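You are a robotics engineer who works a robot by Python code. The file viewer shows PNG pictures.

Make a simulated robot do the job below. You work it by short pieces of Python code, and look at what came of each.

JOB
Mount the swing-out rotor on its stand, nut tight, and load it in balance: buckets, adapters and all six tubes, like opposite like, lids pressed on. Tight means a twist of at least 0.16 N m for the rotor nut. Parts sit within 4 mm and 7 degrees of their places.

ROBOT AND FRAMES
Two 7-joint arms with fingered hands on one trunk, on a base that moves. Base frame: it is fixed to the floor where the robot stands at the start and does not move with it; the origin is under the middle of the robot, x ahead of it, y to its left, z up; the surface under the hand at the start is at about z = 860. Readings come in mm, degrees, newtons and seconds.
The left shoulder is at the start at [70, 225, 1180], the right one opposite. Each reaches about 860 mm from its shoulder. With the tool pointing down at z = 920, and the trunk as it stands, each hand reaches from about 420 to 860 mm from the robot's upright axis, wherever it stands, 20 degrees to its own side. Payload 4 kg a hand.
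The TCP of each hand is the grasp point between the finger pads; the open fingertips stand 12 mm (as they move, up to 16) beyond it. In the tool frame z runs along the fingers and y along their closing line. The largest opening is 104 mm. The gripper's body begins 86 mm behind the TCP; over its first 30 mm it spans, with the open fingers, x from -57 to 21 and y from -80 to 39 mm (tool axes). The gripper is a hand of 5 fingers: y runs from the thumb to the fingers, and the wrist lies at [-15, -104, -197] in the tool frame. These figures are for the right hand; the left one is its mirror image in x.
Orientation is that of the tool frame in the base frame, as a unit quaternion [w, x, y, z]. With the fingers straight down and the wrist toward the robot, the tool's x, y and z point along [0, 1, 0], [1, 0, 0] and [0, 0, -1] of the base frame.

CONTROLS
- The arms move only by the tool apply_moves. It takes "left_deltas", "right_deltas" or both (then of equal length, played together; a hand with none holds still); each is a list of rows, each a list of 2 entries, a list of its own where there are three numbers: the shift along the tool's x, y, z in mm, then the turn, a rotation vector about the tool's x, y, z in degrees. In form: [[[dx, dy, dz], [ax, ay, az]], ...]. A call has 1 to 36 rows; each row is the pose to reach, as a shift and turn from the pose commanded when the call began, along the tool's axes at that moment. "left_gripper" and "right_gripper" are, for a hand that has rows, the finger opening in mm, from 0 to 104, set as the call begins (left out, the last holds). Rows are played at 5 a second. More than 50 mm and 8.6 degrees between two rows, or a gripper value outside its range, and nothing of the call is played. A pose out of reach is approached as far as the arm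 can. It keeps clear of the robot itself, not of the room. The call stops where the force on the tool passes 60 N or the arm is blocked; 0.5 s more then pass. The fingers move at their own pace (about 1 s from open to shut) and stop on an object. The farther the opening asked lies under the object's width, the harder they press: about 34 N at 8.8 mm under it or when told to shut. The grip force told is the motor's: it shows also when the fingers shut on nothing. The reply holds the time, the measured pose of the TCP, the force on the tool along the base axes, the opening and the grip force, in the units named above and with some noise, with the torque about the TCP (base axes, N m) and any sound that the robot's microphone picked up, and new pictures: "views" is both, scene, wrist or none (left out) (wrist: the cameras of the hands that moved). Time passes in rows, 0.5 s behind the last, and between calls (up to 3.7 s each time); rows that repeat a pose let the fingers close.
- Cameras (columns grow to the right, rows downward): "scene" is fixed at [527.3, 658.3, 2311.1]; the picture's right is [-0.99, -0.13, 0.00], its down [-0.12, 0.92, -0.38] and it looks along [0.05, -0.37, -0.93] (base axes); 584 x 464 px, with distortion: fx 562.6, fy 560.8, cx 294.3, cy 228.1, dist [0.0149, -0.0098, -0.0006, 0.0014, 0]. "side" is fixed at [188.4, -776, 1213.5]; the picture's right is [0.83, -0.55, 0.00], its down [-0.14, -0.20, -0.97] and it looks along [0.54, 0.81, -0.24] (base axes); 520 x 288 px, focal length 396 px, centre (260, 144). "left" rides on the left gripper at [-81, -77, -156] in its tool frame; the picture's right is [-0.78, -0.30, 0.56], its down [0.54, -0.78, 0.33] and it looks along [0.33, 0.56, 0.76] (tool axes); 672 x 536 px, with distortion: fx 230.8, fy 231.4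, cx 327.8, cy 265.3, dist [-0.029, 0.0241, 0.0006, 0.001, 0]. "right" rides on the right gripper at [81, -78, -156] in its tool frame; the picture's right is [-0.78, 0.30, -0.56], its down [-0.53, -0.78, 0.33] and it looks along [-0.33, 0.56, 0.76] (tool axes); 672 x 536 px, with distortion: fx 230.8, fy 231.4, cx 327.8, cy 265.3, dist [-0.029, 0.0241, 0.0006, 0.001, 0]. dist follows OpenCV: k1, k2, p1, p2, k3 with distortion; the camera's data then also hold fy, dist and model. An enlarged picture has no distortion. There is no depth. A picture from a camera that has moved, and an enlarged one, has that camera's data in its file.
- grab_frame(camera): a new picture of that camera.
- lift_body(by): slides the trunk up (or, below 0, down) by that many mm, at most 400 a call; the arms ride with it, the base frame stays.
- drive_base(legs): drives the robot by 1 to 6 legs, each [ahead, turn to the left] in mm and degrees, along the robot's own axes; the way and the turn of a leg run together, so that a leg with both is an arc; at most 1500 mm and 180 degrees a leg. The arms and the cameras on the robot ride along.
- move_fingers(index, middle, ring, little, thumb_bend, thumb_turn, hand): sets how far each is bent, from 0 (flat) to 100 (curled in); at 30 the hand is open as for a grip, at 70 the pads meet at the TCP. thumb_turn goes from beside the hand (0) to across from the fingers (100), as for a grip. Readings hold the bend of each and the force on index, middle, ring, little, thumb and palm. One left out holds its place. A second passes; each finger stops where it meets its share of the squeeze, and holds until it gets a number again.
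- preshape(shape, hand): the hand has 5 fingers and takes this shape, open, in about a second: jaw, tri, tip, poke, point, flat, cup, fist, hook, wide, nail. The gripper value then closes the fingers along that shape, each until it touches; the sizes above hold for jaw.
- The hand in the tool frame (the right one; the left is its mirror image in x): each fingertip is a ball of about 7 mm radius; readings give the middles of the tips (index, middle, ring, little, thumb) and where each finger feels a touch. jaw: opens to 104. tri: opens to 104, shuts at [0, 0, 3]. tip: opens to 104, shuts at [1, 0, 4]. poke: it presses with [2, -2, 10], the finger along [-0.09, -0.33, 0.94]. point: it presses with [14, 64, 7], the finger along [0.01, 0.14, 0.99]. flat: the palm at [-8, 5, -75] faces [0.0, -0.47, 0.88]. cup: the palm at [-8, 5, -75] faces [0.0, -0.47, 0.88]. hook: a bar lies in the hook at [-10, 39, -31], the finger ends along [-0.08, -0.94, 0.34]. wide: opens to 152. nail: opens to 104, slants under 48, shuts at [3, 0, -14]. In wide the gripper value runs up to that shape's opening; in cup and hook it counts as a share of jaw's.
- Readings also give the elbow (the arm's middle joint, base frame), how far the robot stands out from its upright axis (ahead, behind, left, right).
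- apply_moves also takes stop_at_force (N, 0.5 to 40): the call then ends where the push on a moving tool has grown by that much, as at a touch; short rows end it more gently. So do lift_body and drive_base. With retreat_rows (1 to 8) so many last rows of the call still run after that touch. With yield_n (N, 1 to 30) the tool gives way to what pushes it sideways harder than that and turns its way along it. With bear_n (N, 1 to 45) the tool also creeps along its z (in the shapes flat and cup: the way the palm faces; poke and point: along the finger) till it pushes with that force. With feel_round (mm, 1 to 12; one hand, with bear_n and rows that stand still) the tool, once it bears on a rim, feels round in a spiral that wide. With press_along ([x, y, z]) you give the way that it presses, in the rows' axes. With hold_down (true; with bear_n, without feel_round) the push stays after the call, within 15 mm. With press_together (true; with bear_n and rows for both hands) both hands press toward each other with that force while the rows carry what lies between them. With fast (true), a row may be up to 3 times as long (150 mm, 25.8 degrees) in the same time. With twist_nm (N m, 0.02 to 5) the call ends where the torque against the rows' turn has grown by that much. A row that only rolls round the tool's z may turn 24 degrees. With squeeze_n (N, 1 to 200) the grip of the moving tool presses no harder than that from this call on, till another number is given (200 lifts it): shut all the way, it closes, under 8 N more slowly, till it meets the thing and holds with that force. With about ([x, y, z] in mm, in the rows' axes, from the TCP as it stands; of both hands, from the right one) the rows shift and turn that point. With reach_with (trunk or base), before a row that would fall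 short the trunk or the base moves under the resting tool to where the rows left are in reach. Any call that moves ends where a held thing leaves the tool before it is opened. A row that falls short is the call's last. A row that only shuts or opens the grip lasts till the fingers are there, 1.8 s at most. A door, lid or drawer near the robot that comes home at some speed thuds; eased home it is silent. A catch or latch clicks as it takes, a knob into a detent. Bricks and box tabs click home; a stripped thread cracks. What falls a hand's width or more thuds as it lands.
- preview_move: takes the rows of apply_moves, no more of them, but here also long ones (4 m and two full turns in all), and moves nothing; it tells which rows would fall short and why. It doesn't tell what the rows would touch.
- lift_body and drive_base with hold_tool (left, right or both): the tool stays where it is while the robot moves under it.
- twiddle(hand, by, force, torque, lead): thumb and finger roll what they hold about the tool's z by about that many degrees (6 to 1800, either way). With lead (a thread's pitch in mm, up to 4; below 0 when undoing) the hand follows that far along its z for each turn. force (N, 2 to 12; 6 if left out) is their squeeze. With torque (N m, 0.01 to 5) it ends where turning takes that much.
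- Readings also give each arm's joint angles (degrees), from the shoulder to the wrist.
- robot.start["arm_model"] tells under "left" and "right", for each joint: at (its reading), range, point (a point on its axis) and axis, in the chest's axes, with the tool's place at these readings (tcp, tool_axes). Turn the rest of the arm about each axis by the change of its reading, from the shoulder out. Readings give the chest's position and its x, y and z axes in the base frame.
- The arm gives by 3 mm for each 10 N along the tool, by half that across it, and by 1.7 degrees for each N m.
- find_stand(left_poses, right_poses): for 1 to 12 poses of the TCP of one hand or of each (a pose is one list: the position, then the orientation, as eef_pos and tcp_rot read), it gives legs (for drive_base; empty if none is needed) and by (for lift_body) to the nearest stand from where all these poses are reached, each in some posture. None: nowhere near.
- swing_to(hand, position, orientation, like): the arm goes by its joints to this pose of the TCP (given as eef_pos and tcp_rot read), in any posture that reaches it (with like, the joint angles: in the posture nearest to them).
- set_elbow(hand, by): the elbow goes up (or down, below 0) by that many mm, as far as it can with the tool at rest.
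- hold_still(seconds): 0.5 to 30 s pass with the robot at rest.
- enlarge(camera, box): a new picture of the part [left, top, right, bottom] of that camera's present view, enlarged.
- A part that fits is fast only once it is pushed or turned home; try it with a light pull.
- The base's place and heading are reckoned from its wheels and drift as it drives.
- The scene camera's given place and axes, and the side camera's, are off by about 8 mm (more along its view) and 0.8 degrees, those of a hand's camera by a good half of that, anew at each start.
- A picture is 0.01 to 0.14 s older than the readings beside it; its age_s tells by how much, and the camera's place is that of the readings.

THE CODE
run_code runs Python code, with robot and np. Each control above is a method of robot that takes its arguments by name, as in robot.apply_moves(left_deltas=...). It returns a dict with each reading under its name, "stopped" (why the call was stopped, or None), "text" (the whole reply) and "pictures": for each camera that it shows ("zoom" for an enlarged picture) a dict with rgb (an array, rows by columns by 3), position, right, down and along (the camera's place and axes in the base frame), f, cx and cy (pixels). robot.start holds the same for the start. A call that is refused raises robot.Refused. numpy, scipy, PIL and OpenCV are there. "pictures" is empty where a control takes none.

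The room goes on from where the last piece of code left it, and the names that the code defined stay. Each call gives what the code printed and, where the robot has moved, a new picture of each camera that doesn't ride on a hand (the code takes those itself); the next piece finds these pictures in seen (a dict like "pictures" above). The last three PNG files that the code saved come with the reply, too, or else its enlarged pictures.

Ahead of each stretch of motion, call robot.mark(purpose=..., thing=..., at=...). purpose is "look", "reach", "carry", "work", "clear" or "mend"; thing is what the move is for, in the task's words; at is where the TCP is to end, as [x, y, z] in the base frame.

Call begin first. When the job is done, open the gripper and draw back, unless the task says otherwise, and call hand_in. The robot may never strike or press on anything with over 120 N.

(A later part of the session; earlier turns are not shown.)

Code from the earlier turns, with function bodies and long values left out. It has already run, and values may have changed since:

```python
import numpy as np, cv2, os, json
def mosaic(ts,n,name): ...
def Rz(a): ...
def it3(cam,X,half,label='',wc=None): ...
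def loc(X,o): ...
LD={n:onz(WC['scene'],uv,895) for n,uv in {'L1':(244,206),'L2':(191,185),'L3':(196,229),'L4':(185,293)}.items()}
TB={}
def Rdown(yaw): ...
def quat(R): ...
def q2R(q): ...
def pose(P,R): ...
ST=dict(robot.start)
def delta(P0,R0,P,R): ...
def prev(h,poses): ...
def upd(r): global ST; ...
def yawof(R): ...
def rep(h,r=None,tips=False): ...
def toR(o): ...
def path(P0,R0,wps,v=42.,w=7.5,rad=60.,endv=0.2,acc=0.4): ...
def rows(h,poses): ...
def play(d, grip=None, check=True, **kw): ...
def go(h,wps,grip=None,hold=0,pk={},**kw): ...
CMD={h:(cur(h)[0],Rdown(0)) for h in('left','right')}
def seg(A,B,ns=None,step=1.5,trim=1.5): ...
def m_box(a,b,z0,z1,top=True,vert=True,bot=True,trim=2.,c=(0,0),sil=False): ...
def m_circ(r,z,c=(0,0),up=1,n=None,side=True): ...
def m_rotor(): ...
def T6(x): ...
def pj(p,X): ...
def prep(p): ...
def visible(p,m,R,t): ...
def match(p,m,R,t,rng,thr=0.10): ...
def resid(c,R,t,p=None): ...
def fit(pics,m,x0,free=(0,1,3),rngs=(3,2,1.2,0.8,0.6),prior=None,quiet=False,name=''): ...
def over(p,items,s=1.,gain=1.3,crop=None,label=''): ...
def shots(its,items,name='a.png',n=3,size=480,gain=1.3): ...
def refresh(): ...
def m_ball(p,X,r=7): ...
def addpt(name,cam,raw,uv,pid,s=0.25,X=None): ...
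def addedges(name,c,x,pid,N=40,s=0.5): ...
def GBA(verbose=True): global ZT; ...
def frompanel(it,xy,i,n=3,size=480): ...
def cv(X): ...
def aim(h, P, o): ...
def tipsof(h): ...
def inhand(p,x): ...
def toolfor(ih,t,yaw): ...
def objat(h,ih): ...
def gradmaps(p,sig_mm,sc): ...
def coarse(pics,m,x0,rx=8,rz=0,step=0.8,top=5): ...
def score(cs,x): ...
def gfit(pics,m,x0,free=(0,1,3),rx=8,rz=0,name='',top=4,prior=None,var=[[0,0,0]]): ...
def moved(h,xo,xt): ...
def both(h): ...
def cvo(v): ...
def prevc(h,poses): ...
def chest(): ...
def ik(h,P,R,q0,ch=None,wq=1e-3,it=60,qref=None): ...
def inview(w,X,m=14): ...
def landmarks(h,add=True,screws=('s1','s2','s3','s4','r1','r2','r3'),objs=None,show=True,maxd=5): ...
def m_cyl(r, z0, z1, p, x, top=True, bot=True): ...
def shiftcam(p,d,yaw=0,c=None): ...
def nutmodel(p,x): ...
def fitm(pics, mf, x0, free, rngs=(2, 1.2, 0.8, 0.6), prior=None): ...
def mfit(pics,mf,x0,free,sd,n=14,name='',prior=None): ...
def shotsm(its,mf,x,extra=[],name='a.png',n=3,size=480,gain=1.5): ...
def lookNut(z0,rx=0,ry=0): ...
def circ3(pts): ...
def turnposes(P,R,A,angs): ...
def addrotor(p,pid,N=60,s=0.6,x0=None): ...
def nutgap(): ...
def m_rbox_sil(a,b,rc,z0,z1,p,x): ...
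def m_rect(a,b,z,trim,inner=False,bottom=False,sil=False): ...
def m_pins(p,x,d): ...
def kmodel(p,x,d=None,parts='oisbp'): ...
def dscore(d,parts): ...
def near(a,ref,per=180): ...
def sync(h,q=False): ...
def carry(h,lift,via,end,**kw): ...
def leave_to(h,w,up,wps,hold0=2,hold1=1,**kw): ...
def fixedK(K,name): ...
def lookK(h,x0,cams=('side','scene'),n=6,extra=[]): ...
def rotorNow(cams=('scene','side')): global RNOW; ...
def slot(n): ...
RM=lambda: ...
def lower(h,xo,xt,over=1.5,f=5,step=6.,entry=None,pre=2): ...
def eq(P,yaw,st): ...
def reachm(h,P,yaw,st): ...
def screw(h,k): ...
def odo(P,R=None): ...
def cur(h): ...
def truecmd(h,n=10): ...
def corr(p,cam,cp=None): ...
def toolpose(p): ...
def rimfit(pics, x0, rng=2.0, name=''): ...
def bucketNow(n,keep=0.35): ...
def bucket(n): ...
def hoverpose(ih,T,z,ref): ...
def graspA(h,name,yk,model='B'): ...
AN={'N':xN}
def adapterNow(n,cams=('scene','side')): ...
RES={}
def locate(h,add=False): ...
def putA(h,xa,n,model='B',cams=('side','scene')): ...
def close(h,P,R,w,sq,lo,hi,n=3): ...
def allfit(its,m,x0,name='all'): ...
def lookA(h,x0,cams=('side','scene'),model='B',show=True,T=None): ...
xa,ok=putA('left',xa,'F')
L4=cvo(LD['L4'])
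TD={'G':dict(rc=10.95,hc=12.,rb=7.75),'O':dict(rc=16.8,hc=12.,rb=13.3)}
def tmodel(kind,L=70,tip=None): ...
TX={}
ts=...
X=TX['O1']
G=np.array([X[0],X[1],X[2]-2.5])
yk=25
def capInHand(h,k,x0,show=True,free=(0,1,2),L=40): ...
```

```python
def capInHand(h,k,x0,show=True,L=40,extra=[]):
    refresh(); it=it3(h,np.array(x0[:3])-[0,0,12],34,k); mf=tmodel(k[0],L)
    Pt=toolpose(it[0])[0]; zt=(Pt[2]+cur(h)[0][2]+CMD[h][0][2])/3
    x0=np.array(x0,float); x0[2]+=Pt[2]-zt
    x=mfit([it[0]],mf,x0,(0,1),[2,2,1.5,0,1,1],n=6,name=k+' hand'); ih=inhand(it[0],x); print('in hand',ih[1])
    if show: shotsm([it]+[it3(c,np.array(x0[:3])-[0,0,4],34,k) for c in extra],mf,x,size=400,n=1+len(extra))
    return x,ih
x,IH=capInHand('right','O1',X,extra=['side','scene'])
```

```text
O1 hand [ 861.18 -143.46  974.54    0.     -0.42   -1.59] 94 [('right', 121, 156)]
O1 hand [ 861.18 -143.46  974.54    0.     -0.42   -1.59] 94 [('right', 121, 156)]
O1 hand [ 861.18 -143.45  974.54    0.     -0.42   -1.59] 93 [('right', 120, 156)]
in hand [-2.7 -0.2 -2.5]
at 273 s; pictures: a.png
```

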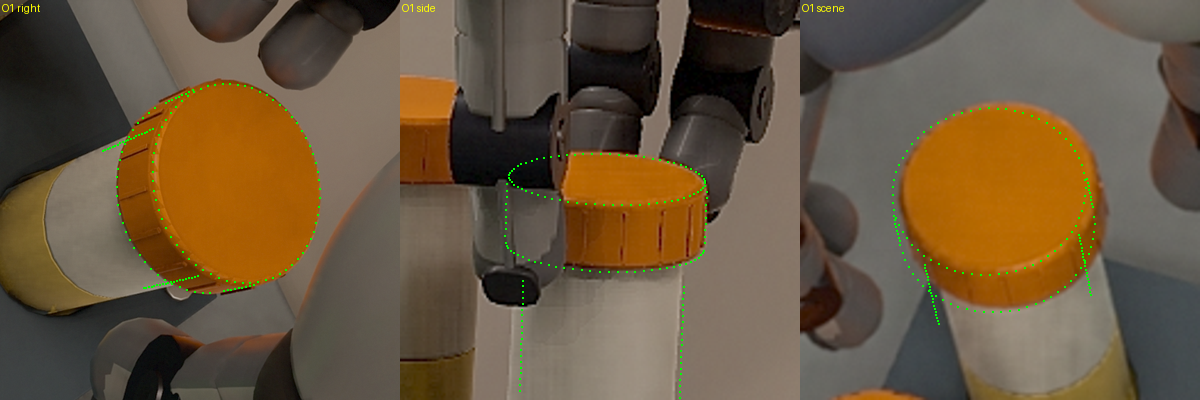

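```python
Pc,Rc=CMD['right']; close('right',Pc+Rc@[-2.7,0,0],Rc,10,9,20,36,n=4)
x,IH=capInHand('right','O1',X,extra=['side'])
```

```text
t=274.7 right pos [ 861.16 -144.86  972.4 ] yaw 24.76 z-axis tilt [-0.1   0.06] | meas-cmd [ 0.36  1.57 -0.25] [ 0.06  0.1  -0.24]
   F [0.3, 0.0, 0.1] M [0.0, 0.03, 0.0] w 27.9 gf 9.0 ff [4.7, 4.2, 0.1, 0.1, 8.5, 0.0] q [ 88.  13. -85.  59.  78. -56.  12.] elbow [ 506. -364. 1158.] chest z 1169.9
   tips [[8.9, 20.5, 3.8], [-8.7, 20.3, 4.2], [-24.9, -7.0, -60.3], [-37.0, -7.9, -66.5], [-0.3, -21.9, 3.8]]
   * left_mean force : [0.16, 0.09, -0.07]
   * right_mean force : [-0.07, 0.41, 0.22]
   * right_touch : [[6.4, 16.1, 4.2], [-7.1, 15.9, 4.6], None, None, [1.6, -15.7, 2.5]]
   * right joints allow a turn about the tool's z of : [90.0, -40.0]
O1 hand [ 862.38 -142.95  975.39    0.     -0.42   -1.59] 78 [('right', 106, 157)]
O1 hand [ 862.38 -142.95  975.39    0.     -0.42   -1.59] 78 [('right', 106, 157)]
O1 hand [ 862.09 -143.55  975.39    0.     -0.42   -1.59] 73 [('right', 95, 156)]
in hand [ 0.2  0.7 -2.5]
at 275 s; pictures: scene, side, a.png
```

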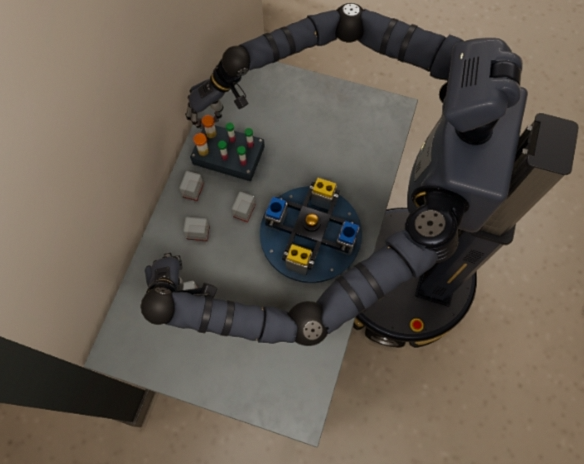

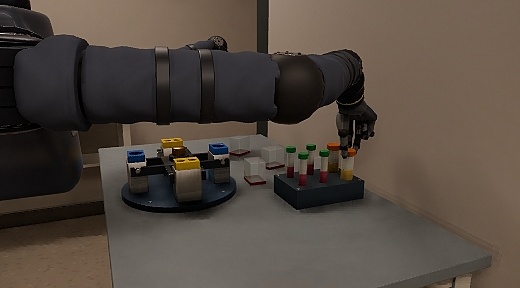

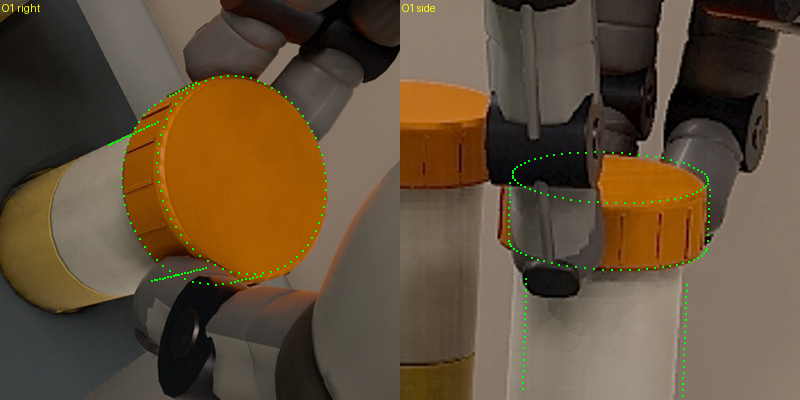

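```python
def hole(n,s=0):
    A=AN[n]; return np.array([*(A[:2]+(Rz(A[3])@[s,0,0])[:2]),A[2]+87.4])
def carryT(H,yaw,zh,lift=1118,hold=2,mid=None):
    Pc,Rc=CMD['right']; P=np.array([H[0],H[1],zh])
    ps=[(Pc+[0,0,3],Rc),(Pc+[0,0,14],Rc),(Pc+[0,0,32],Rc)]
    ps+=path(Pc+[0,0,32],Rc,[([Pc[0],Pc[1],lift+8],Rc)]+(mid or [])+[([P[0],P[1],lift],yaw),(P,yaw)],v=40,rad=32,endv=0.1,acc=0.6); ps+=[ps[-1]]*hold
    r=play({'right':ps}); rep('right',r,True)
    if r['stopped']: sync('right'); raise RuntimeError('stopped')
H=hole('N'); print(H)
robot.mark(purpose='carry',thing='orange tube',at=[float(H[0]),float(H[1]),990.])
carryT(H,80,1083)
fxr=locate('right'); C=np.array([H[0],H[1],1025])
its=[fxr(it3('right',C,70,'T')),it3('side',C,72,'T'),it3('scene',C,60,'T')]
shotsm(its,tmodel('O',100),[H[0],H[1],1085.5,0,0,0],size=480)
```

```text
[445.  130.8 966.6]
t=279.4 right pos [ 445.29  131.14 1080.7 ] yaw 80.09 z-axis tilt [-0.02 -0.23] | meas-cmd [ 0.33  0.34 -2.3 ] [-0.23  0.02  0.09]
   F [-0.6, 0.3, -0.7] M [0.02, -0.01, 0.0] w 27.9 gf 9.5 ff [4.4, 4.1, 0.1, 0.0, 8.0, 0.0] q [108.  -2. -82. 114.  91. -56.  32.] elbow [ 510. -277. 1277.] chest z 1172.1
   tips [[8.9, 20.5, 3.8], [-8.7, 20.3, 4.2], [-25.1, -5.5, -64.7], [-37.0, -5.7, -71.3], [-0.3, -21.9, 3.8]]
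   * left_mean force : [0.28, 0.24, -0.11]
   * right_mean force : [-0.44, 0.52, -0.43]
   * right_touch : [[7.2, 15.7, 3.9], [-6.9, 16.1, 4.2], None, None, [0.4, -15.5, 2.9]]
   * right joints allow a turn about the tool's z of : [40.0, -90.0]
  rotor right [543.61 109.99 920.83 -12.98   0.     0.  ] d [ 1.23  0.66 -0.27 -0.05] score 294 alt [] [('right', 370, 783)]
   true-cmd [ 0.3  1.  -2. ]
at 279 s; pictures: scene, side, a.png
```

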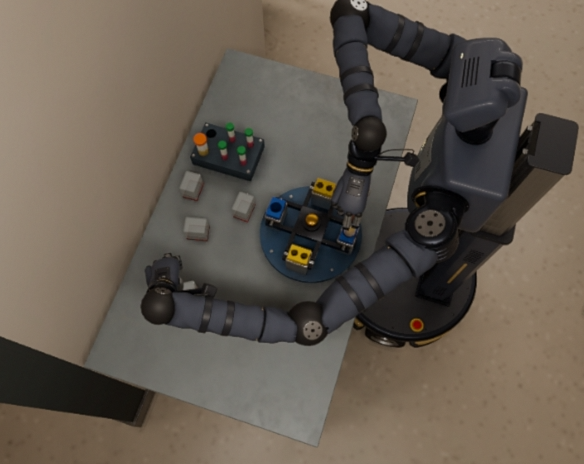

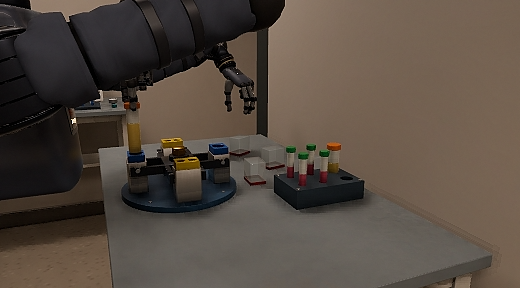

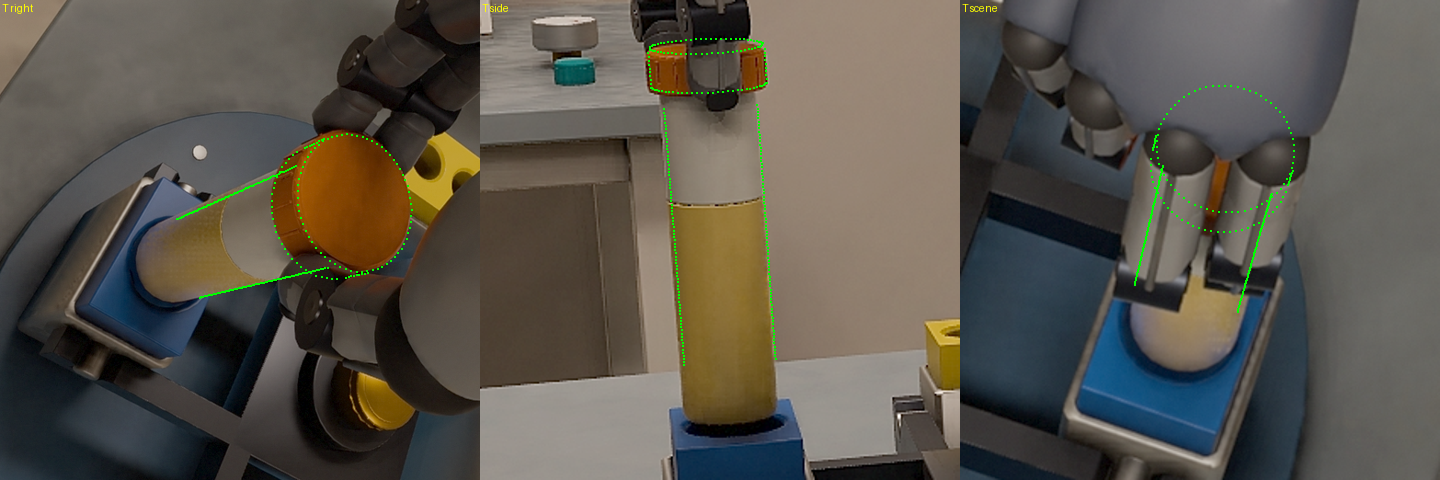

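```python
TD['O']['L']=114.3; TD['G']['L']=119.5; TD['O']['rb']=13.9; TD['G']['rb']=8.0
def tfull(kind,zmin=0):
    d=TD[kind]; L=d['L']
    def mf(p,x):
        m=[m_cyl(d['rc'],L-d['hc'],L-0.8,p,x,top=False),m_circ(d['rc']-0.35,L-0.3),m_cyl(d['rb'],max(4,zmin),L-d['hc']-4,p,x,top=False,bot=False)]
        if zmin==0:
            v=p['position']-np.array(x[:3]); el=np.arctan2(v[2],np.hypot(v[0],v[1])); rr=3.0
            m.append(m_circ(d['rb']-rr*(1-np.sin(el)),rr*(1-np.cos(el)),up=-1))
        return np.vstack(m)
    return mf
def lookT(kind,H,z0,cams=('side','scene'),n=10):
    fxr=locate('right'); C=np.array([H[0],H[1],z0+52])
    its=[fxr(it3('right',C,70,'T'))]+[it3(c,C,70 if c=='side' else 55,'T') for c in cams]; mf=tfull(kind)
    x=mfit([i[0] for i in its],mf,[H[0],H[1],z0,0,0,0],(0,1,2,4,5),[1.8,1.8,1.2,0,1,1],n=n,name='tube')
    print('off',x[:3]-H)
    hm=m_circ({'O':14.8,'G':8.75}[kind],0,side=False)
    shotsm(its,mf,x,[(hm,[*H,0])],size=480); return x
xt=lookT('O',H,969.5)
```

```text
rotor right [543.64 109.98 920.79 -12.98   0.     0.  ] d [ 1.26  0.65 -0.32 -0.05] score 299 alt [] [('right', 371, 783)]
   true-cmd [ 0.2  1.  -1.9]
tube [443.8  131.44 970.01   0.    -0.34   0.44] 392 [('right', 181, 325), ('side', 222, 322), ('scene', 71, 330)]
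tube [443.76 131.38 970.07   0.    -0.43   0.5 ] 392 [('right', 195, 325), ('side', 215, 322), ('scene', 61, 330)]
tube [443.88 130.93 970.04   0.    -0.12   0.07] 391 [('right', 173, 325), ('side', 242, 323), ('scene', 55, 330)]
off [-1.2  0.6  3.4]
at 279 s; pictures: a.png
```

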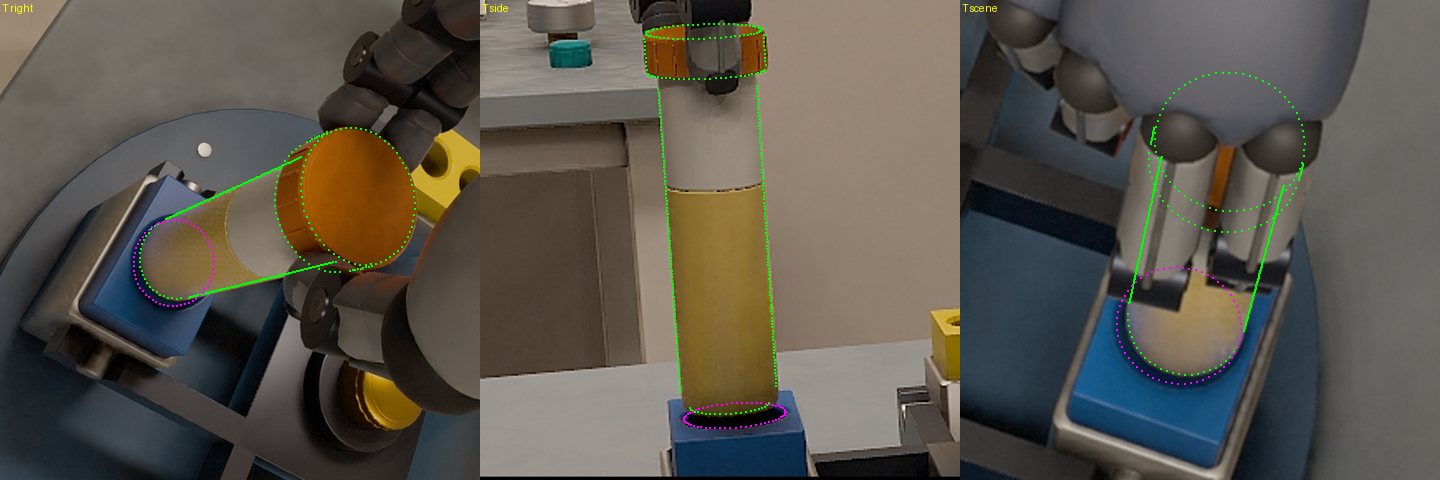

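```python
def putT(xt,H,zfloor=879.2,f=3.5,bias=(0,0)):
    xo=np.array(xt,float); xo[:2]-=0.6*RES['right'][:2]; xo[2]-=0.5*RES['right'][2]; dz=cur('right')[0][2]-xt[2]
    r=lower('right',xo,[H[0]+bias[0],H[1]+bias[1],zfloor,0],entry=H[2]-1,pre=2,f=f,over=1.5,step=6.5)
    z=cur('right')[0][2]-dz; print('bottom at',z); return z
z=putT(xt,H)
its=[it3(c,[H[0],H[1],975],45,'T') for c in('side','scene')]
shotsm(its,tfull('O',88),[H[0],H[1],z,0,0,0],size=400,n=2)
```

```text
t=284.8 right pos [445.19 129.54 994.9 ] yaw 79.98 z-axis tilt [0.5  0.42] | meas-cmd [0. 0. 0.] [0. 0. 0.]
   F [0.1, -0.2, 0.8] M [0.02, 0.0, 0.02] w 28.1 gf 9.0 ff [4.9, 4.5, 0.0, 0.0, 8.7, 0.0] q [100.  -2. -92. 118.  75. -52.  38.] elbow [ 522. -274. 1226.] chest z 1172.3
   STOPPED: stopped in row 21 (right hand): the force on the tool changed by as much as was asked; the commanded pose now lies on the row's line, as far along as the tool got
   * right_touch : [[7.3, 15.6, 3.3], [-6.8, 16.4, 4.3], None, None, [1.0, -15.6, 3.2]]
   * right joints allow a turn about the tool's z of : [40.0, -90.0]
   * stopped in row 21 (right hand) : the force on the tool changed by as much as was asked; the commanded pose now lies on the row's line, as far along as the tool got
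   sync right [0.2 0.8 2.1] [-0.01, 0.11, -0.02] 0.28
bottom at 884.2090932166068
at 285 s; pictures: scene, side, a.png
```

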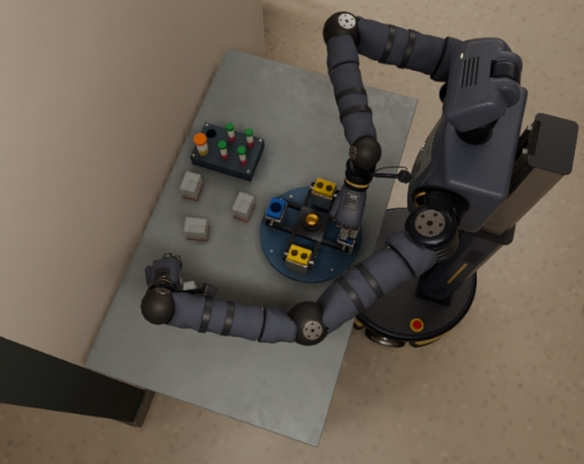

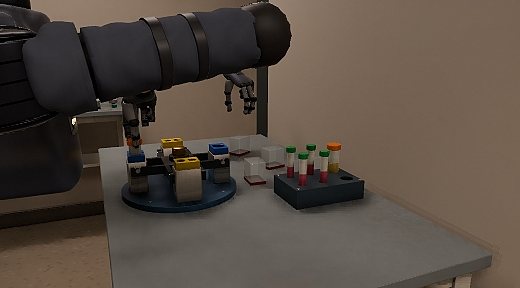

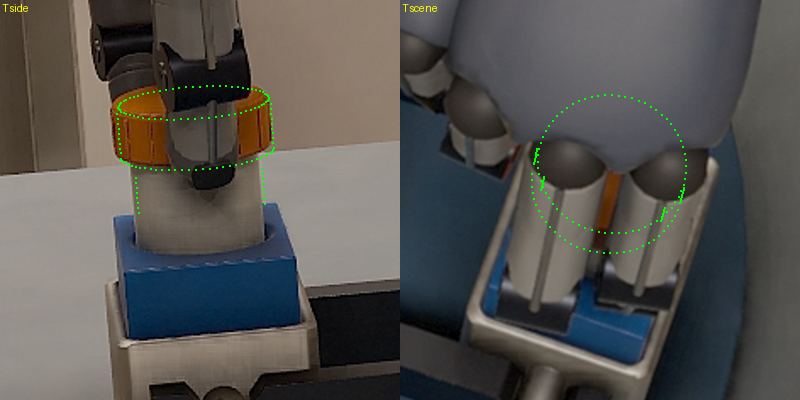

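```python
def reachT(k,yk,w,up=1045,bias=(0,0),w0=None):
    X=TX[k]; G=np.array([X[0],X[1],X[2]-2.5])+Rdown(yk)@[bias[0],bias[1],0]
    robot.mark(purpose='reach',thing={'O':'orange tube','G':'green tube'}[k[0]],at=[float(v) for v in G])
    leave_to('right',w,up,[([*G[:2],1040],yk),(G,yk)],rad=35); both('right')
    return capInHand('right',k,X,extra=['side'])
x,IH=reachT('O2',28,48,bias=(-1.5,0))
fx=rotorNow(); ts=adapterNow('F')+adapterNow('N')
```

```text
t=288.9 right pos [870.92 -84.89 970.4 ] yaw 28.25 z-axis tilt [ 0.14 -0.22] | meas-cmd [-0.25  1.74 -2.63] [-0.22 -0.14  0.25]
   F [0.4, 0.1, -0.6] M [0.0, -0.02, 0.04] w 47.7 gf 0.1 ff [0.1, 0.0, 0.0, 0.0, 0.0, 0.0] q [ 91.   4. -92.  51.  86. -52.  10.] elbow [ 520. -313. 1177.] chest z 1173.5
   * right joints allow a turn about the tool's z of : [70.0, -30.0]
   cam-cmd [-0.3  1.6 -3.5] read-cmd [-0.2  1.7 -2.6]
O2 hand [872.8  -85.85 974.04   0.    -1.68   0.25] 92 [('right', 112, 157)]
O2 hand [873.16 -85.38 974.04   0.    -1.68   0.25] 86 [('right', 105, 157)]
O2 hand [873.16 -85.38 974.04   0.    -1.68   0.25] 86 [('right', 105, 157)]
in hand [-1.7  1.3 -4.5]
rotor fixed [542.42 109.33 921.11 -12.84   0.     0.  ] d [0.04 0.   0.09] score 647 alt [] [('scene', 396, 816), ('side', 420, 848)]
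adapter F [639.42  86.37 879.2   77.37   0.     0.  ] d [-0.44 -0.44 -0.27] score 213 alt [] [('scene', 118, 122), ('side', 119, 122)]
adapter N [444.33 129.56 879.2  257.04   0.     0.  ] d [-0.78 -1.81  0.11] score 139 alt [133] [('scene', 74, 116), ('side', 92, 116)]
at 289 s; pictures: scene, side, a.png
```

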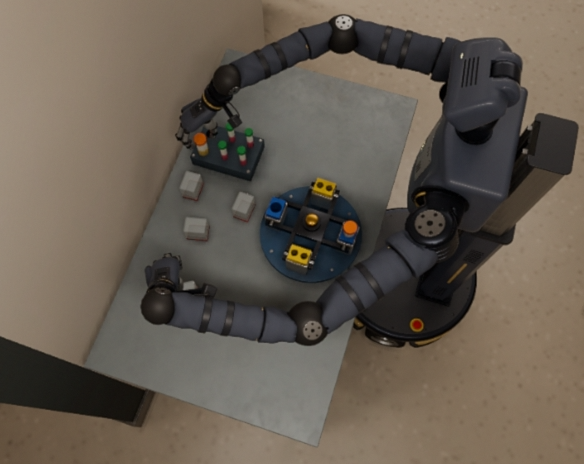

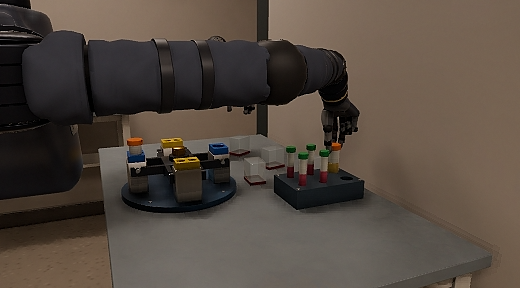

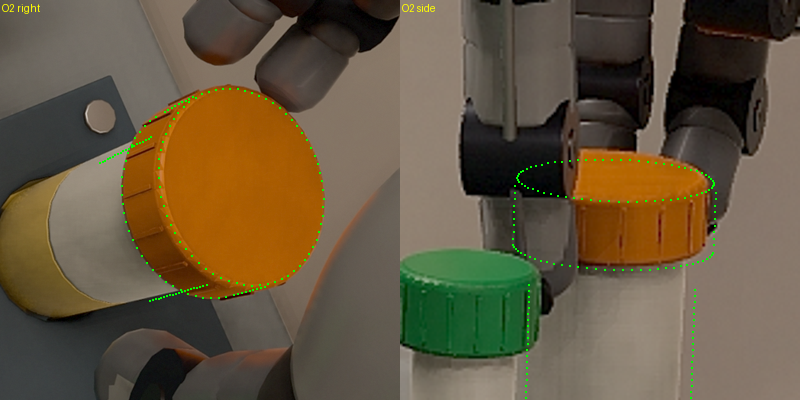

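```python
TD['O']['rc']=17.1
Pc,Rc=CMD['right']; close('right',Pc+Rc@[-0.7,0.8,0],Rc,10,9,20,36,n=4)
H=hole('F'); print(H)
robot.mark(purpose='carry',thing='orange tube',at=[float(H[0]),float(H[1]),995.])
carryT(H,35,1084.5,lift=1112)
xt=lookT('O',H,971)
```

```text
t=290.1 right pos [871.82 -85.19 970.8 ] yaw 28.25 z-axis tilt [ 0.14 -0.22] | meas-cmd [-0.38  1.68 -2.23] [-0.22 -0.14  0.25]
   F [0.0, 1.3, 0.0] M [0.03, 0.0, 0.05] w 27.5 gf 9.3 ff [3.9, 4.3, 0.0, 0.1, 8.6, 0.0] q [ 90.   4. -92.  50.  86. -52.   9.] elbow [ 521. -312. 1173.] chest z 1173.4
   tips [[9.5, 19.6, 3.9], [-9.0, 19.8, 3.9], [-24.7, -6.7, -59.6], [-35.9, -7.8, -67.7], [0.0, -22.2, 4.1]]
   * left_mean force : [-0.05, 0.01, 0.21]
   * right_mean force : [0.17, 0.25, 0.42]
   * right_touch : [[5.6, 15.4, 3.8], [-7.4, 15.2, 4.0], None, None, [0.7, -17.0, 2.4]]
   * right joints allow a turn about the tool's z of : [70.0, -30.0]
[639.4  86.4 966.6]
t=293.8 right pos [ 639.17   85.63 1084.4 ] yaw 35.08 z-axis tilt [-0.05 -0.1 ] | meas-cmd [-0.24 -0.75 -0.1 ] [-0.1   0.05  0.08]
   F [-0.2, 0.0, -0.3] M [0.01, -0.01, 0.02] w 26.9 gf 8.4 ff [3.8, 4.6, 0.0, 0.0, 8.5, 0.1] q [111.   1. -92.  95.  81. -64.  55.] elbow [ 500. -292. 1289.] chest z 1170.0
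   tips [[8.7, 18.6, 4.2], [-8.3, 18.9, 3.5], [-24.7, -5.1, -64.9], [-36.8, -6.4, -71.0], [0.0, -22.2, 4.1]]
   * left_mean force : [0.27, 0.13, -0.27]
   * right_mean force : [0.09, 0.22, -0.18]
   * right_touch : [[5.7, 15.1, 3.9], [-7.1, 14.8, 4.1], None, None, [-0.4, -16.2, 4.2]]
   * right joints allow a turn about the tool's z of : [60.0, -110.0]
  rotor right [544.36 110.75 923.09 -12.63   0.     0.  ] d [1.94 1.41 1.98 0.21] score 319 alt [] [('right', 395, 712)]
   true-cmd [-0.9 -0.9 -3.4]
tube [636.68  85.55 970.9    0.     0.61   0.78] 464 [('right', 195, 327), ('side', 156, 325), ('scene', 180, 332)]
tube [636.67  85.55 970.91   0.     0.61   0.78] 463 [('right', 195, 327), ('side', 155, 325), ('scene', 179, 332)]
tube [637.37  86.34 972.96   0.     0.89   0.38] 443 [('right', 188, 328), ('side', 185, 325), ('scene', 161, 332)]
off [-2.7 -0.8  4.3]
at 294 s; pictures: scene, side, a.png
```

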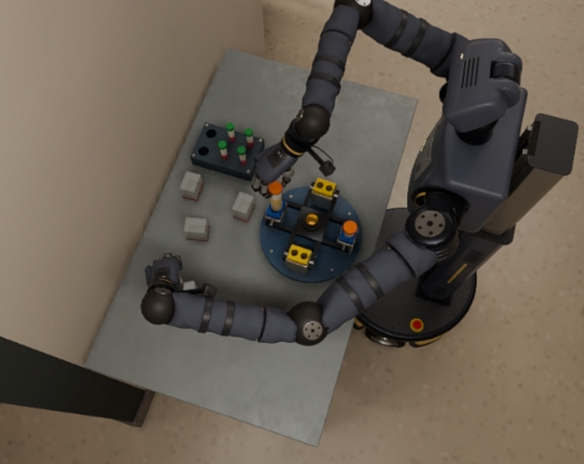

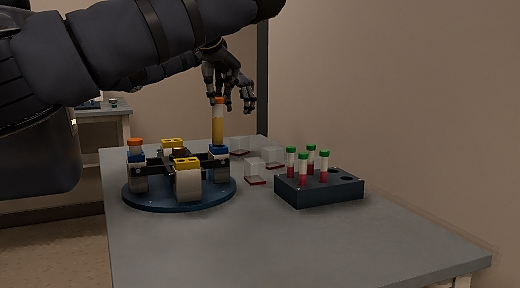

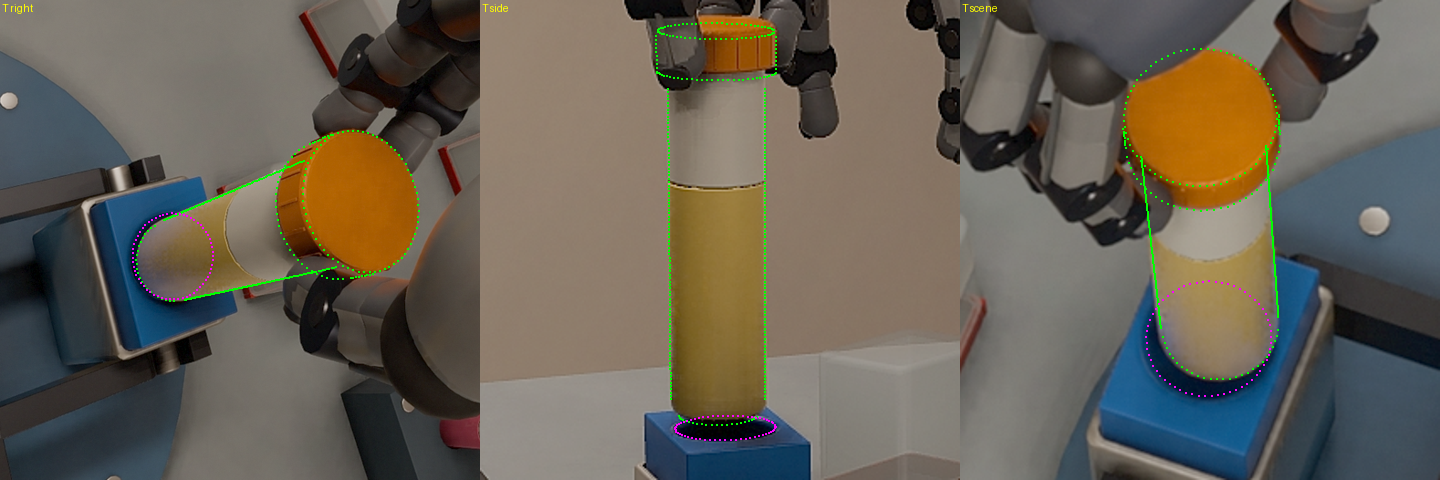

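```python
def inl(pics,mf,x): 
    cs=[match(p,mf(p,x),*T6(x),0.6) for p in pics]; return [0 if c is None else (np.abs(resid(c,*T6(x)))<0.35).sum()/c['nvis'] for c in cs]
C=np.array([H[0],H[1],1023]); its=[it3('side',C,70,'T'),it3('scene',C,55,'T')]; mf=tfull('O')
xt=mfit([i[0] for i in its],mf,[637.3,86.2,973,0,0.8,0.4],(0,1,2,4,5),[1,1,1,0,.7,.7],n=6,name='tube'); print(inl([i[0] for i in its],mf,xt),xt[:3]-H)
RES['right']=np.array([-0.2,0,-1.2])
z=putT(xt,H,zfloor=884.2)
```

```text
tube [637.36  86.79 973.09   0.     1.24   0.41] 305 [('side', 190, 326), ('scene', 159, 332)]
tube [637.36  86.79 973.09   0.     1.24   0.41] 305 [('side', 190, 326), ('scene', 159, 332)]
tube [637.36  86.79 973.09   0.     1.24   0.41] 305 [('side', 190, 326), ('scene', 159, 332)]
[np.float64(0.5828220858895705), np.float64(0.4759036144578313)] [-2.1  0.4  6.5]
t=299.5 right pos [640.88  88.92 994.4 ] yaw 35.18 z-axis tilt [ 0.54 -1.19] | meas-cmd [0. 0. 0.] [0. 0. 0.]
   F [-0.3, -0.4, 0.2] M [0.01, 0.03, 0.0] w 28.3 gf 8.6 ff [5.2, 6.2, 0.1, 0.1, 9.1, 0.0] q [104.  -1. -99.  97.  70. -59.  62.] elbow [ 516. -279. 1246.] chest z 1168.9
   STOPPED: stopped in row 21 (right hand): the force on the tool changed by as much as was asked; the commanded pose now lies on the row's line, as far along as the tool got
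   * right_touch : [[5.4, 15.0, 3.9], [-6.4, 14.3, 3.1], None, None, [-0.3, -18.7, 2.8]]
   * right joints allow a turn about the tool's z of : [60.0, -110.0]
   * stopped in row 21 (right hand) : the force on the tool changed by as much as was asked; the commanded pose now lies on the row's line, as far along as the tool got
   sync right [-0.3 -0.5  0.5] [-0.06, 0.1, -0.17] 0.21
bottom at 883.0877441101783
at 300 s; pictures: scene, side, 1071_zoom.png, 1072_zoom.png
```

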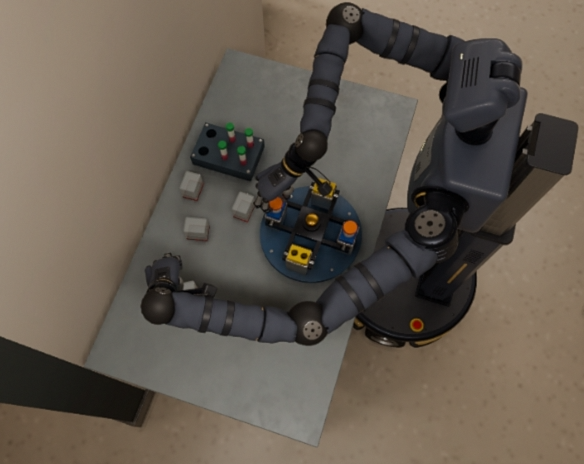

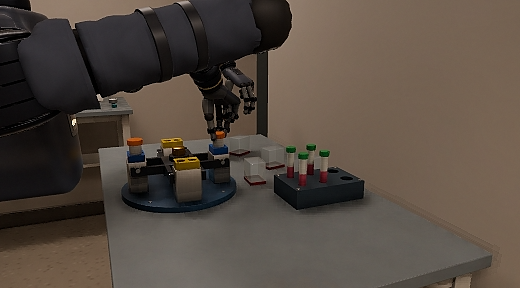

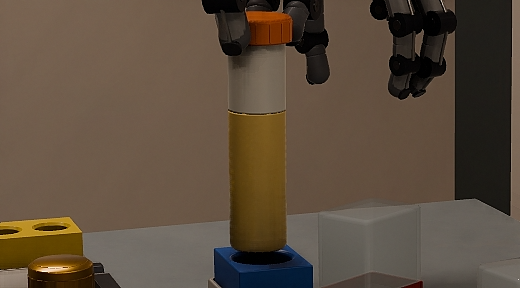

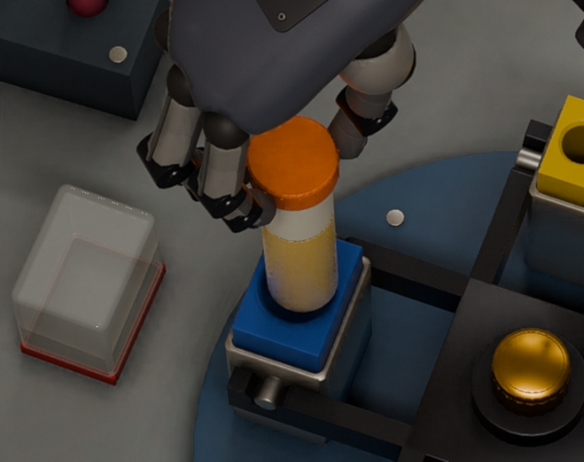

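```python
x,IH=reachT('G4',77,40,bias=(-1.0,0))
fx=rotorNow(); ts=adapterNow('L')+adapterNow('R'); mosaic(ts,4,'b.png')
# hole places in the yellow adapter
p=it3('scene',hole('L'),30)[0]
for s in(13,-13):
    xx,_=gfit([p],m_circ(8.75,-1.5,side=False),[*hole('L',s),0],free=(0,1),rx=2,top=1,name='hole'); print(loc(xx[:3],AN['L'][[0,1,3]]))
```

```text
t=303.3 right pos [754.28 -63.28 977.5 ] yaw 76.88 z-axis tilt [-0.14 -0.21] | meas-cmd [-0.29  0.36 -0.21] [-0.21  0.14 -0.12]
   F [0.2, 0.7, 1.2] M [0.01, 0.01, 0.0] w 40.9 gf 0.0 ff [0.1, 0.1, 0.0, 0.1, 0.1, 0.1] q [ 88.  14. -86.  68. 109. -63. -38.] elbow [ 506. -364. 1161.] chest z 1169.2
   * right joints allow a turn about the tool's z of : [160.0, -50.0]
   cam-cmd [-1.6  0.7 -0.9] read-cmd [-0.3  0.4 -0.2]
G4 hand [753.94 -64.46 979.68   0.     1.19  -0.42] 89 [('right', 114, 123)]
G4 hand [753.94 -64.46 979.68   0.     1.19  -0.42] 89 [('right', 114, 123)]
G4 hand [753.94 -64.46 979.68   0.     1.19  -0.42] 89 [('right', 114, 123)]
in hand [-1.3 -1.3 -2.9]
rotor fixed [542.39 109.34 921.11 -12.85   0.     0.  ] d [-0.04  0.   -0.01] score 664 alt [] [('scene', 391, 816), ('side', 431, 848)]
adapter L [563.84 206.91 879.2  167.63   0.     0.  ] d [-0.39  0.56  0.8 ] score 157 alt [] [('scene', 77, 122), ('side', 113, 122)]
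adapter R [520.42  11.45 879.2  347.21   0.     0.  ] d [ 0.06 -0.22 -0.25] score 149 alt [] [('scene', 87, 122), ('side', 74, 122)]
hole [551.3  209.35 966.6    0.     0.     0.  ] d [ 0.17 -0.35] score 32 alt [] [('scene', 36, 36)]
[ 12.8   0.3 966.6]
hole [576.07 203.88 966.6    0.     0.     0.  ] d [-0.46 -0.24] score 31 alt [] [('scene', 36, 36)]
[-12.6   0.3 966.6]
at 303 s; pictures: scene, side, a.png, b.png
```

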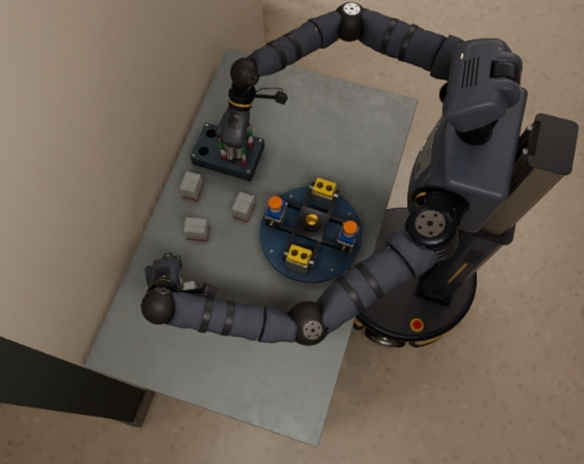

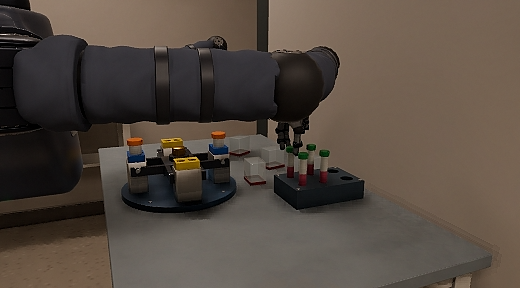

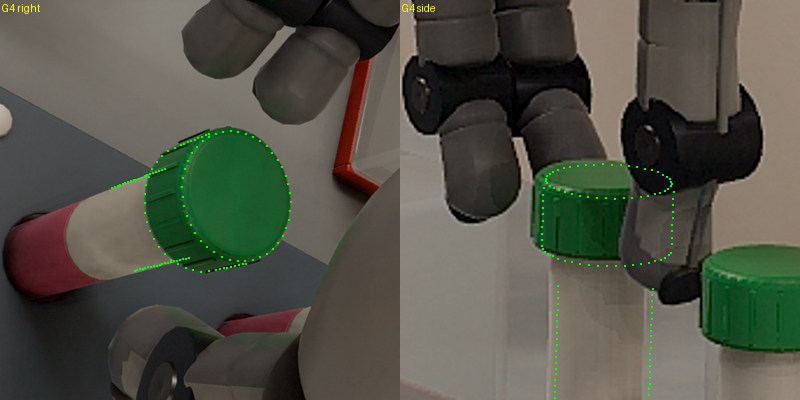

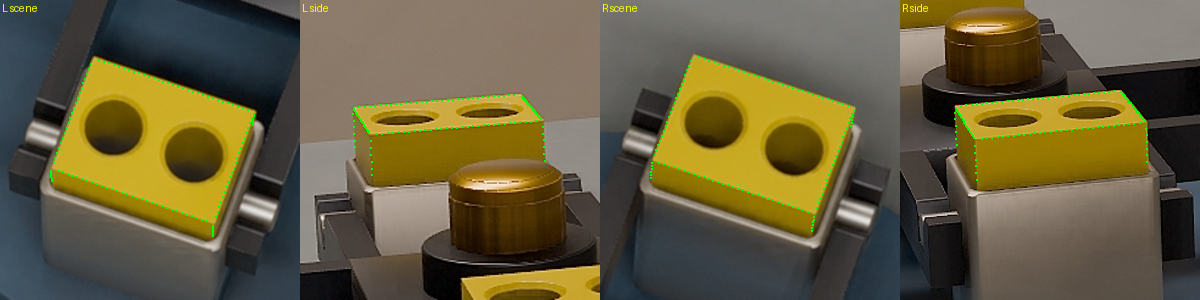

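```python
TD['G']['rc']=11.15
def lookT(kind,H,z0,n=8):
    fxr=locate('right'); C=np.array([H[0],H[1],z0+54]); mf=tfull(kind)
    its=[fxr(it3('right',C,70,'T')),it3('side',C,72,'T'),it3('scene',C,55,'T')]; ps=[i[0] for i in its]
    x=mfit(ps,mf,[H[0],H[1],z0,0,0,0],(0,1,2,4,5),[1.8,1.8,1.2,0,1,1],n=n,name='tube all'); f=inl(ps,mf,x); print(np.round(f,2).tolist())
    if f[1]>0.25 and f[2]>0.12:
        x2=mfit(ps[1:],mf,x,(0,1,2,4,5),[.7,.7,1.2,0,.5,.5],n=4,name='tube fixed'); print('fixed-all',(x2-x)[:3]); 
        if f[2]>0.3: x=x2
    print('off',x[:3]-H)
    hm=m_circ({'O':14.8,'G':8.75}[kind],0,side=False)
    shotsm(its,mf,x,[(hm,[*H,0])],size=480); return x
Pc,Rc=CMD['right']; close('right',Pc+Rc@[-1.3,-0.7,0],Rc,2,8.5,10,24,n=4)
H=hole('L',-12.7); print(H)
robot.mark(purpose='carry',thing='green tube',at=[float(H[0]),float(H[1]),1001.])
carryT(H,77,1089,lift=1130)
xt=lookT('G',H,971.5)
```

```text
t=304.6 right pos [754.88 -63.08 978.3 ] yaw 76.75 z-axis tilt [-0.01 -0.11] | meas-cmd [-0.8   1.53  0.59] [-0.11  0.01 -0.25]
   F [-0.7, 0.5, 1.3] M [0.0, 0.01, 0.01] w 14.5 gf 4.4 ff [0.9, 1.2, 0.0, 0.0, 2.1, 0.0] q [ 88.  13. -86.  67. 109. -63. -39.] elbow [ 509. -363. 1160.] chest z 1169.1
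   tips [[8.5, 13.7, 3.9], [-9.1, 13.4, 3.7], [-24.3, -6.7, -56.2], [-36.6, -8.4, -62.1], [-0.4, -18.6, 3.0]]
   * left_mean force : [0.2, 0.06, 0.12]
   * right_mean force : [0.2, 0.07, 0.08]
   * right_touch : [[6.5, 8.4, 4.3], [-5.1, 8.2, 3.8], None, None, [1.1, -12.5, 2.9]]
   * right joints allow a turn about the tool's z of : [160.0, -40.0]
Traceback (most recent call last):
  File "code108", line 13, in <module>
    Pc,Rc=CMD['right']; close('right',Pc+Rc@[-1.3,-0.7,0],Rc,2,8.5,10,24,n=4)
                        ~~~~~^^^^^^^^^^^^^^^^^^^^^^^^^^^^^^^^^^^^^^^^^^^^^^^^
  File "code94", line 5, in close
    if r['stopped'] or not(lo<ST[h+'_gripper_width']<hi) or ST[h+'_gripper_force']<0.6*sq: raise RuntimeError('grip not as expected')
                                                                                           ^^^^^^^^^^^^^^^^^^^^^^^^^^^^^^^^^^^^^^^^^^
RuntimeError: grip not as expected
at 305 s; pictures: scene, side
```

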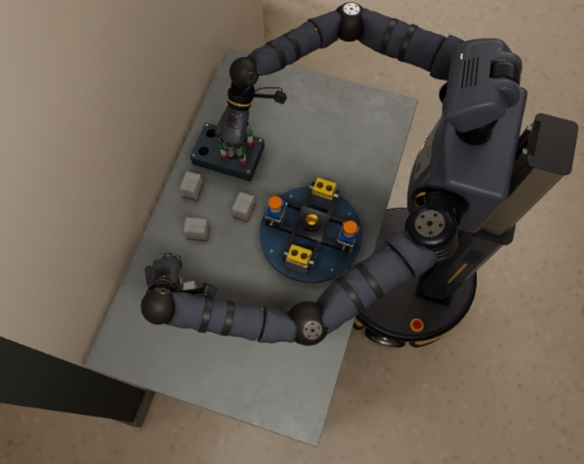

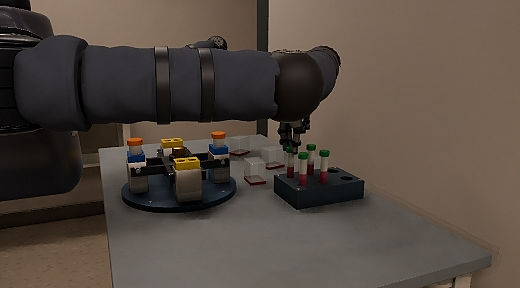

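```python
Pc,Rc=CMD['right']; r=play({'right':[(Pc+Rc@[0,-1,0],Rc)]}); rep('right',r,True)
if ST['right_finger forces'][4]>5:
    H=hole('L',-12.7); print(H)
    robot.mark(purpose='carry',thing='green tube',at=[float(H[0]),float(H[1]),1001.])
    carryT(H,77,1089,lift=1130)
    xt=lookT('G',H,971.5)
```

```text
t=305.4 right pos [755.38 -64.38 978.7 ] yaw 76.75 z-axis tilt [-0.13 -0.1 ] | meas-cmd [-0.08  1.21  0.99] [-0.1   0.13 -0.25]
   F [0.0, 0.4, 0.0] M [0.03, 0.0, -0.03] w 15.3 gf 8.7 ff [4.1, 4.4, 0.0, 0.0, 7.4, 0.0] q [ 88.  14. -86.  67. 109. -63. -39.] elbow [ 506. -365. 1162.] chest z 1169.1
   tips [[8.5, 13.7, 3.9], [-8.3, 12.0, 4.0], [-25.3, -7.7, -62.2], [-36.3, -7.2, -66.5], [-0.3, -16.9, 2.6]]
   * right_touch : [[6.7, 10.0, 3.7], [-5.1, 7.8, 3.7], None, None, [1.2, -11.3, 3.6]]
   * right joints allow a turn about the tool's z of : [170.0, -40.0]
[576.2 204.2 966.6]
t=309.6 right pos [ 575.39  205.6  1089.2 ] yaw 76.64 z-axis tilt [0. 0.] | meas-cmd [-0.85  1.41  0.2 ] [ 0.    0.   -0.36]
   F [0.4, -0.1, -0.4] M [0.02, -0.01, -0.02] w 14.4 gf 8.7 ff [4.0, 4.2, 0.0, 0.0, 7.4, 0.0] q [110. -14. -89.  78. 106. -53.   7.] elbow [ 506. -203. 1280.] chest z 1169.4
   tips [[8.5, 13.7, 3.9], [-8.3, 12.0, 4.0], [-25.3, -4.4, -66.5], [-37.0, -4.8, -70.0], [-0.3, -16.9, 2.6]]
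   * left_mean force : [0.03, 0.23, -0.13]
   * right_mean force : [0.2, 0.25, -0.49]
   * right_touch : [[7.0, 9.6, 4.5], [-5.1, 8.3, 3.3], None, None, [1.3, -12.0, 2.9]]
   * right joints allow a turn about the tool's z of : [30.0, -30.0]
  rotor right [542.36 111.08 922.67 -12.69   0.     0.  ] d [-0.02  1.74  1.56  0.16] score 320 alt [] [('right', 409, 652)]
   true-cmd [-0.5  0.3 -0.2]
tube all [571.92 203.98 972.37   0.     0.1    0.38] 488 [('right', 242, 292), ('side', 215, 286), ('scene', 153, 294)]
tube all [574.35 205.29 972.66   0.     0.73  -0.92] 357 [('right', 218, 292), ('side', 118, 288), ('scene', 115, 293)]
tube all [576.21 206.96 969.82   0.     0.98  -0.73] 294 [('right', 221, 292), ('side', 66, 288), ('scene', 90, 293)]
[0.83, 0.75, 0.52]
tube fixed [572.06 204.88 972.27   0.     0.63   0.33] 318 [('side', 209, 288), ('scene', 184, 294)]
tube fixed [572.06 204.88 972.26   0.     0.63   0.33] 317 [('side', 206, 288), ('scene', 182, 294)]
tube fixed [572.06 204.88 972.26   0.     0.63   0.33] 317 [('side', 206, 288), ('scene', 182, 294)]
fixed-all [ 0.1  0.9 -0.1]
off [-4.2  0.7  5.7]
at 310 s; pictures: scene, side, a.png
```

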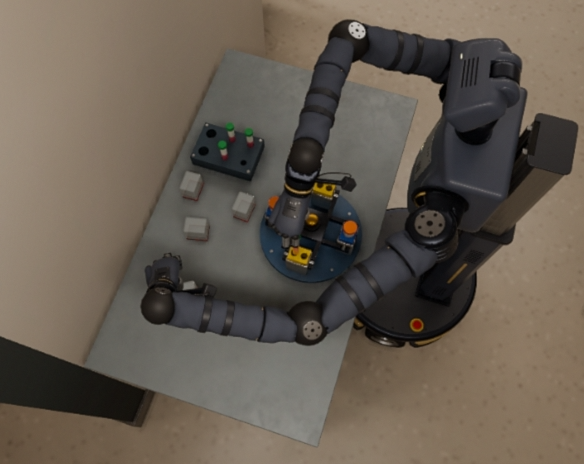

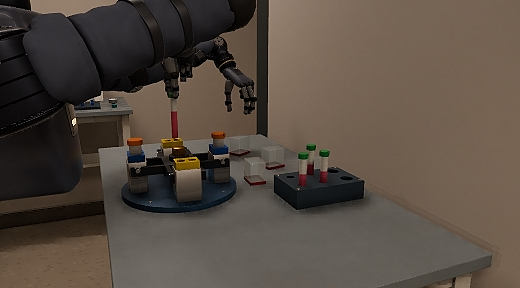

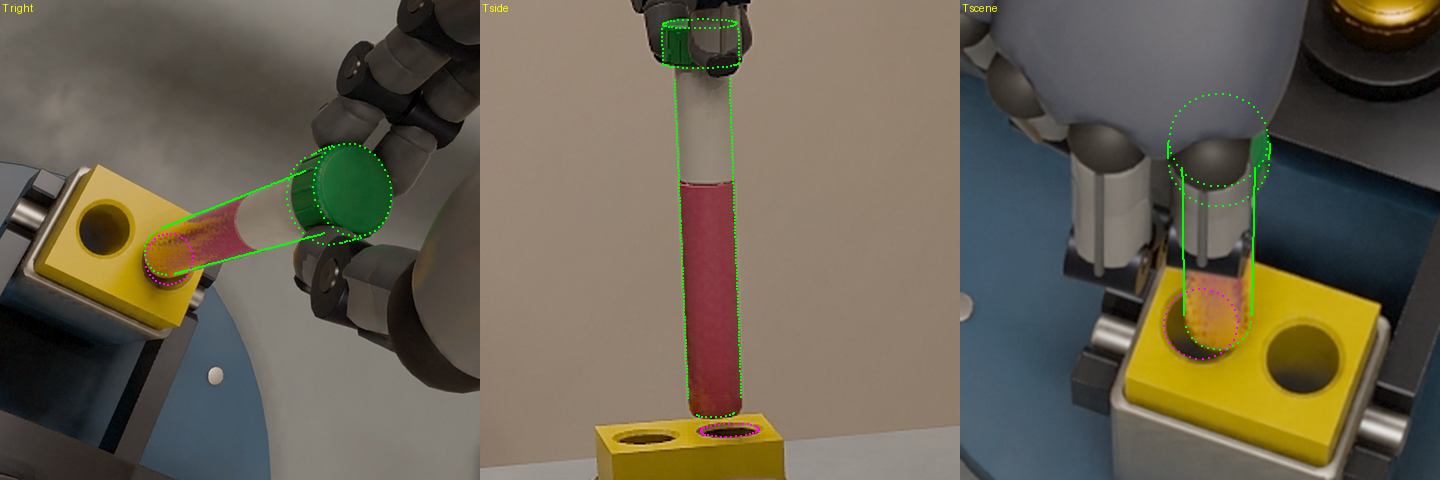

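```python
xt[1]-=0.3
z=putT(xt,H,zfloor=884.2,f=3)
```

```text
t=315.1 right pos [ 579.69  204.79 1001.9 ] yaw 76.88 z-axis tilt [ 0.42 -0.39] | meas-cmd [0. 0. 0.] [0. 0. 0.]
   F [-0.1, -0.6, 1.5] M [-0.01, -0.01, -0.02] w 14.2 gf 8.9 ff [4.7, 3.3, 0.0, 0.0, 7.8, 0.0] q [ 99. -15. -94.  81.  93. -49.  10.] elbow [ 521. -203. 1220.] chest z 1169.0
   STOPPED: stopped in row 20 (right hand): the force on the tool changed by as much as was asked; the commanded pose now lies on the row's line, as far along as the tool got
   * right_touch : [[7.8, 9.7, 4.1], [-6.2, 8.8, 3.1], None, None, [2.4, -11.0, 3.4]]
   * right joints allow a turn about the tool's z of : [30.0, -30.0]
   * stopped in row 20 (right hand) : the force on the tool changed by as much as was asked; the commanded pose now lies on the row's line, as far along as the tool got
   sync right [-0.3  0.5 -0.5] [-0.28, 0.11, 0.11] 0.25
bottom at 884.973067527739
at 315 s; pictures: scene, side
```

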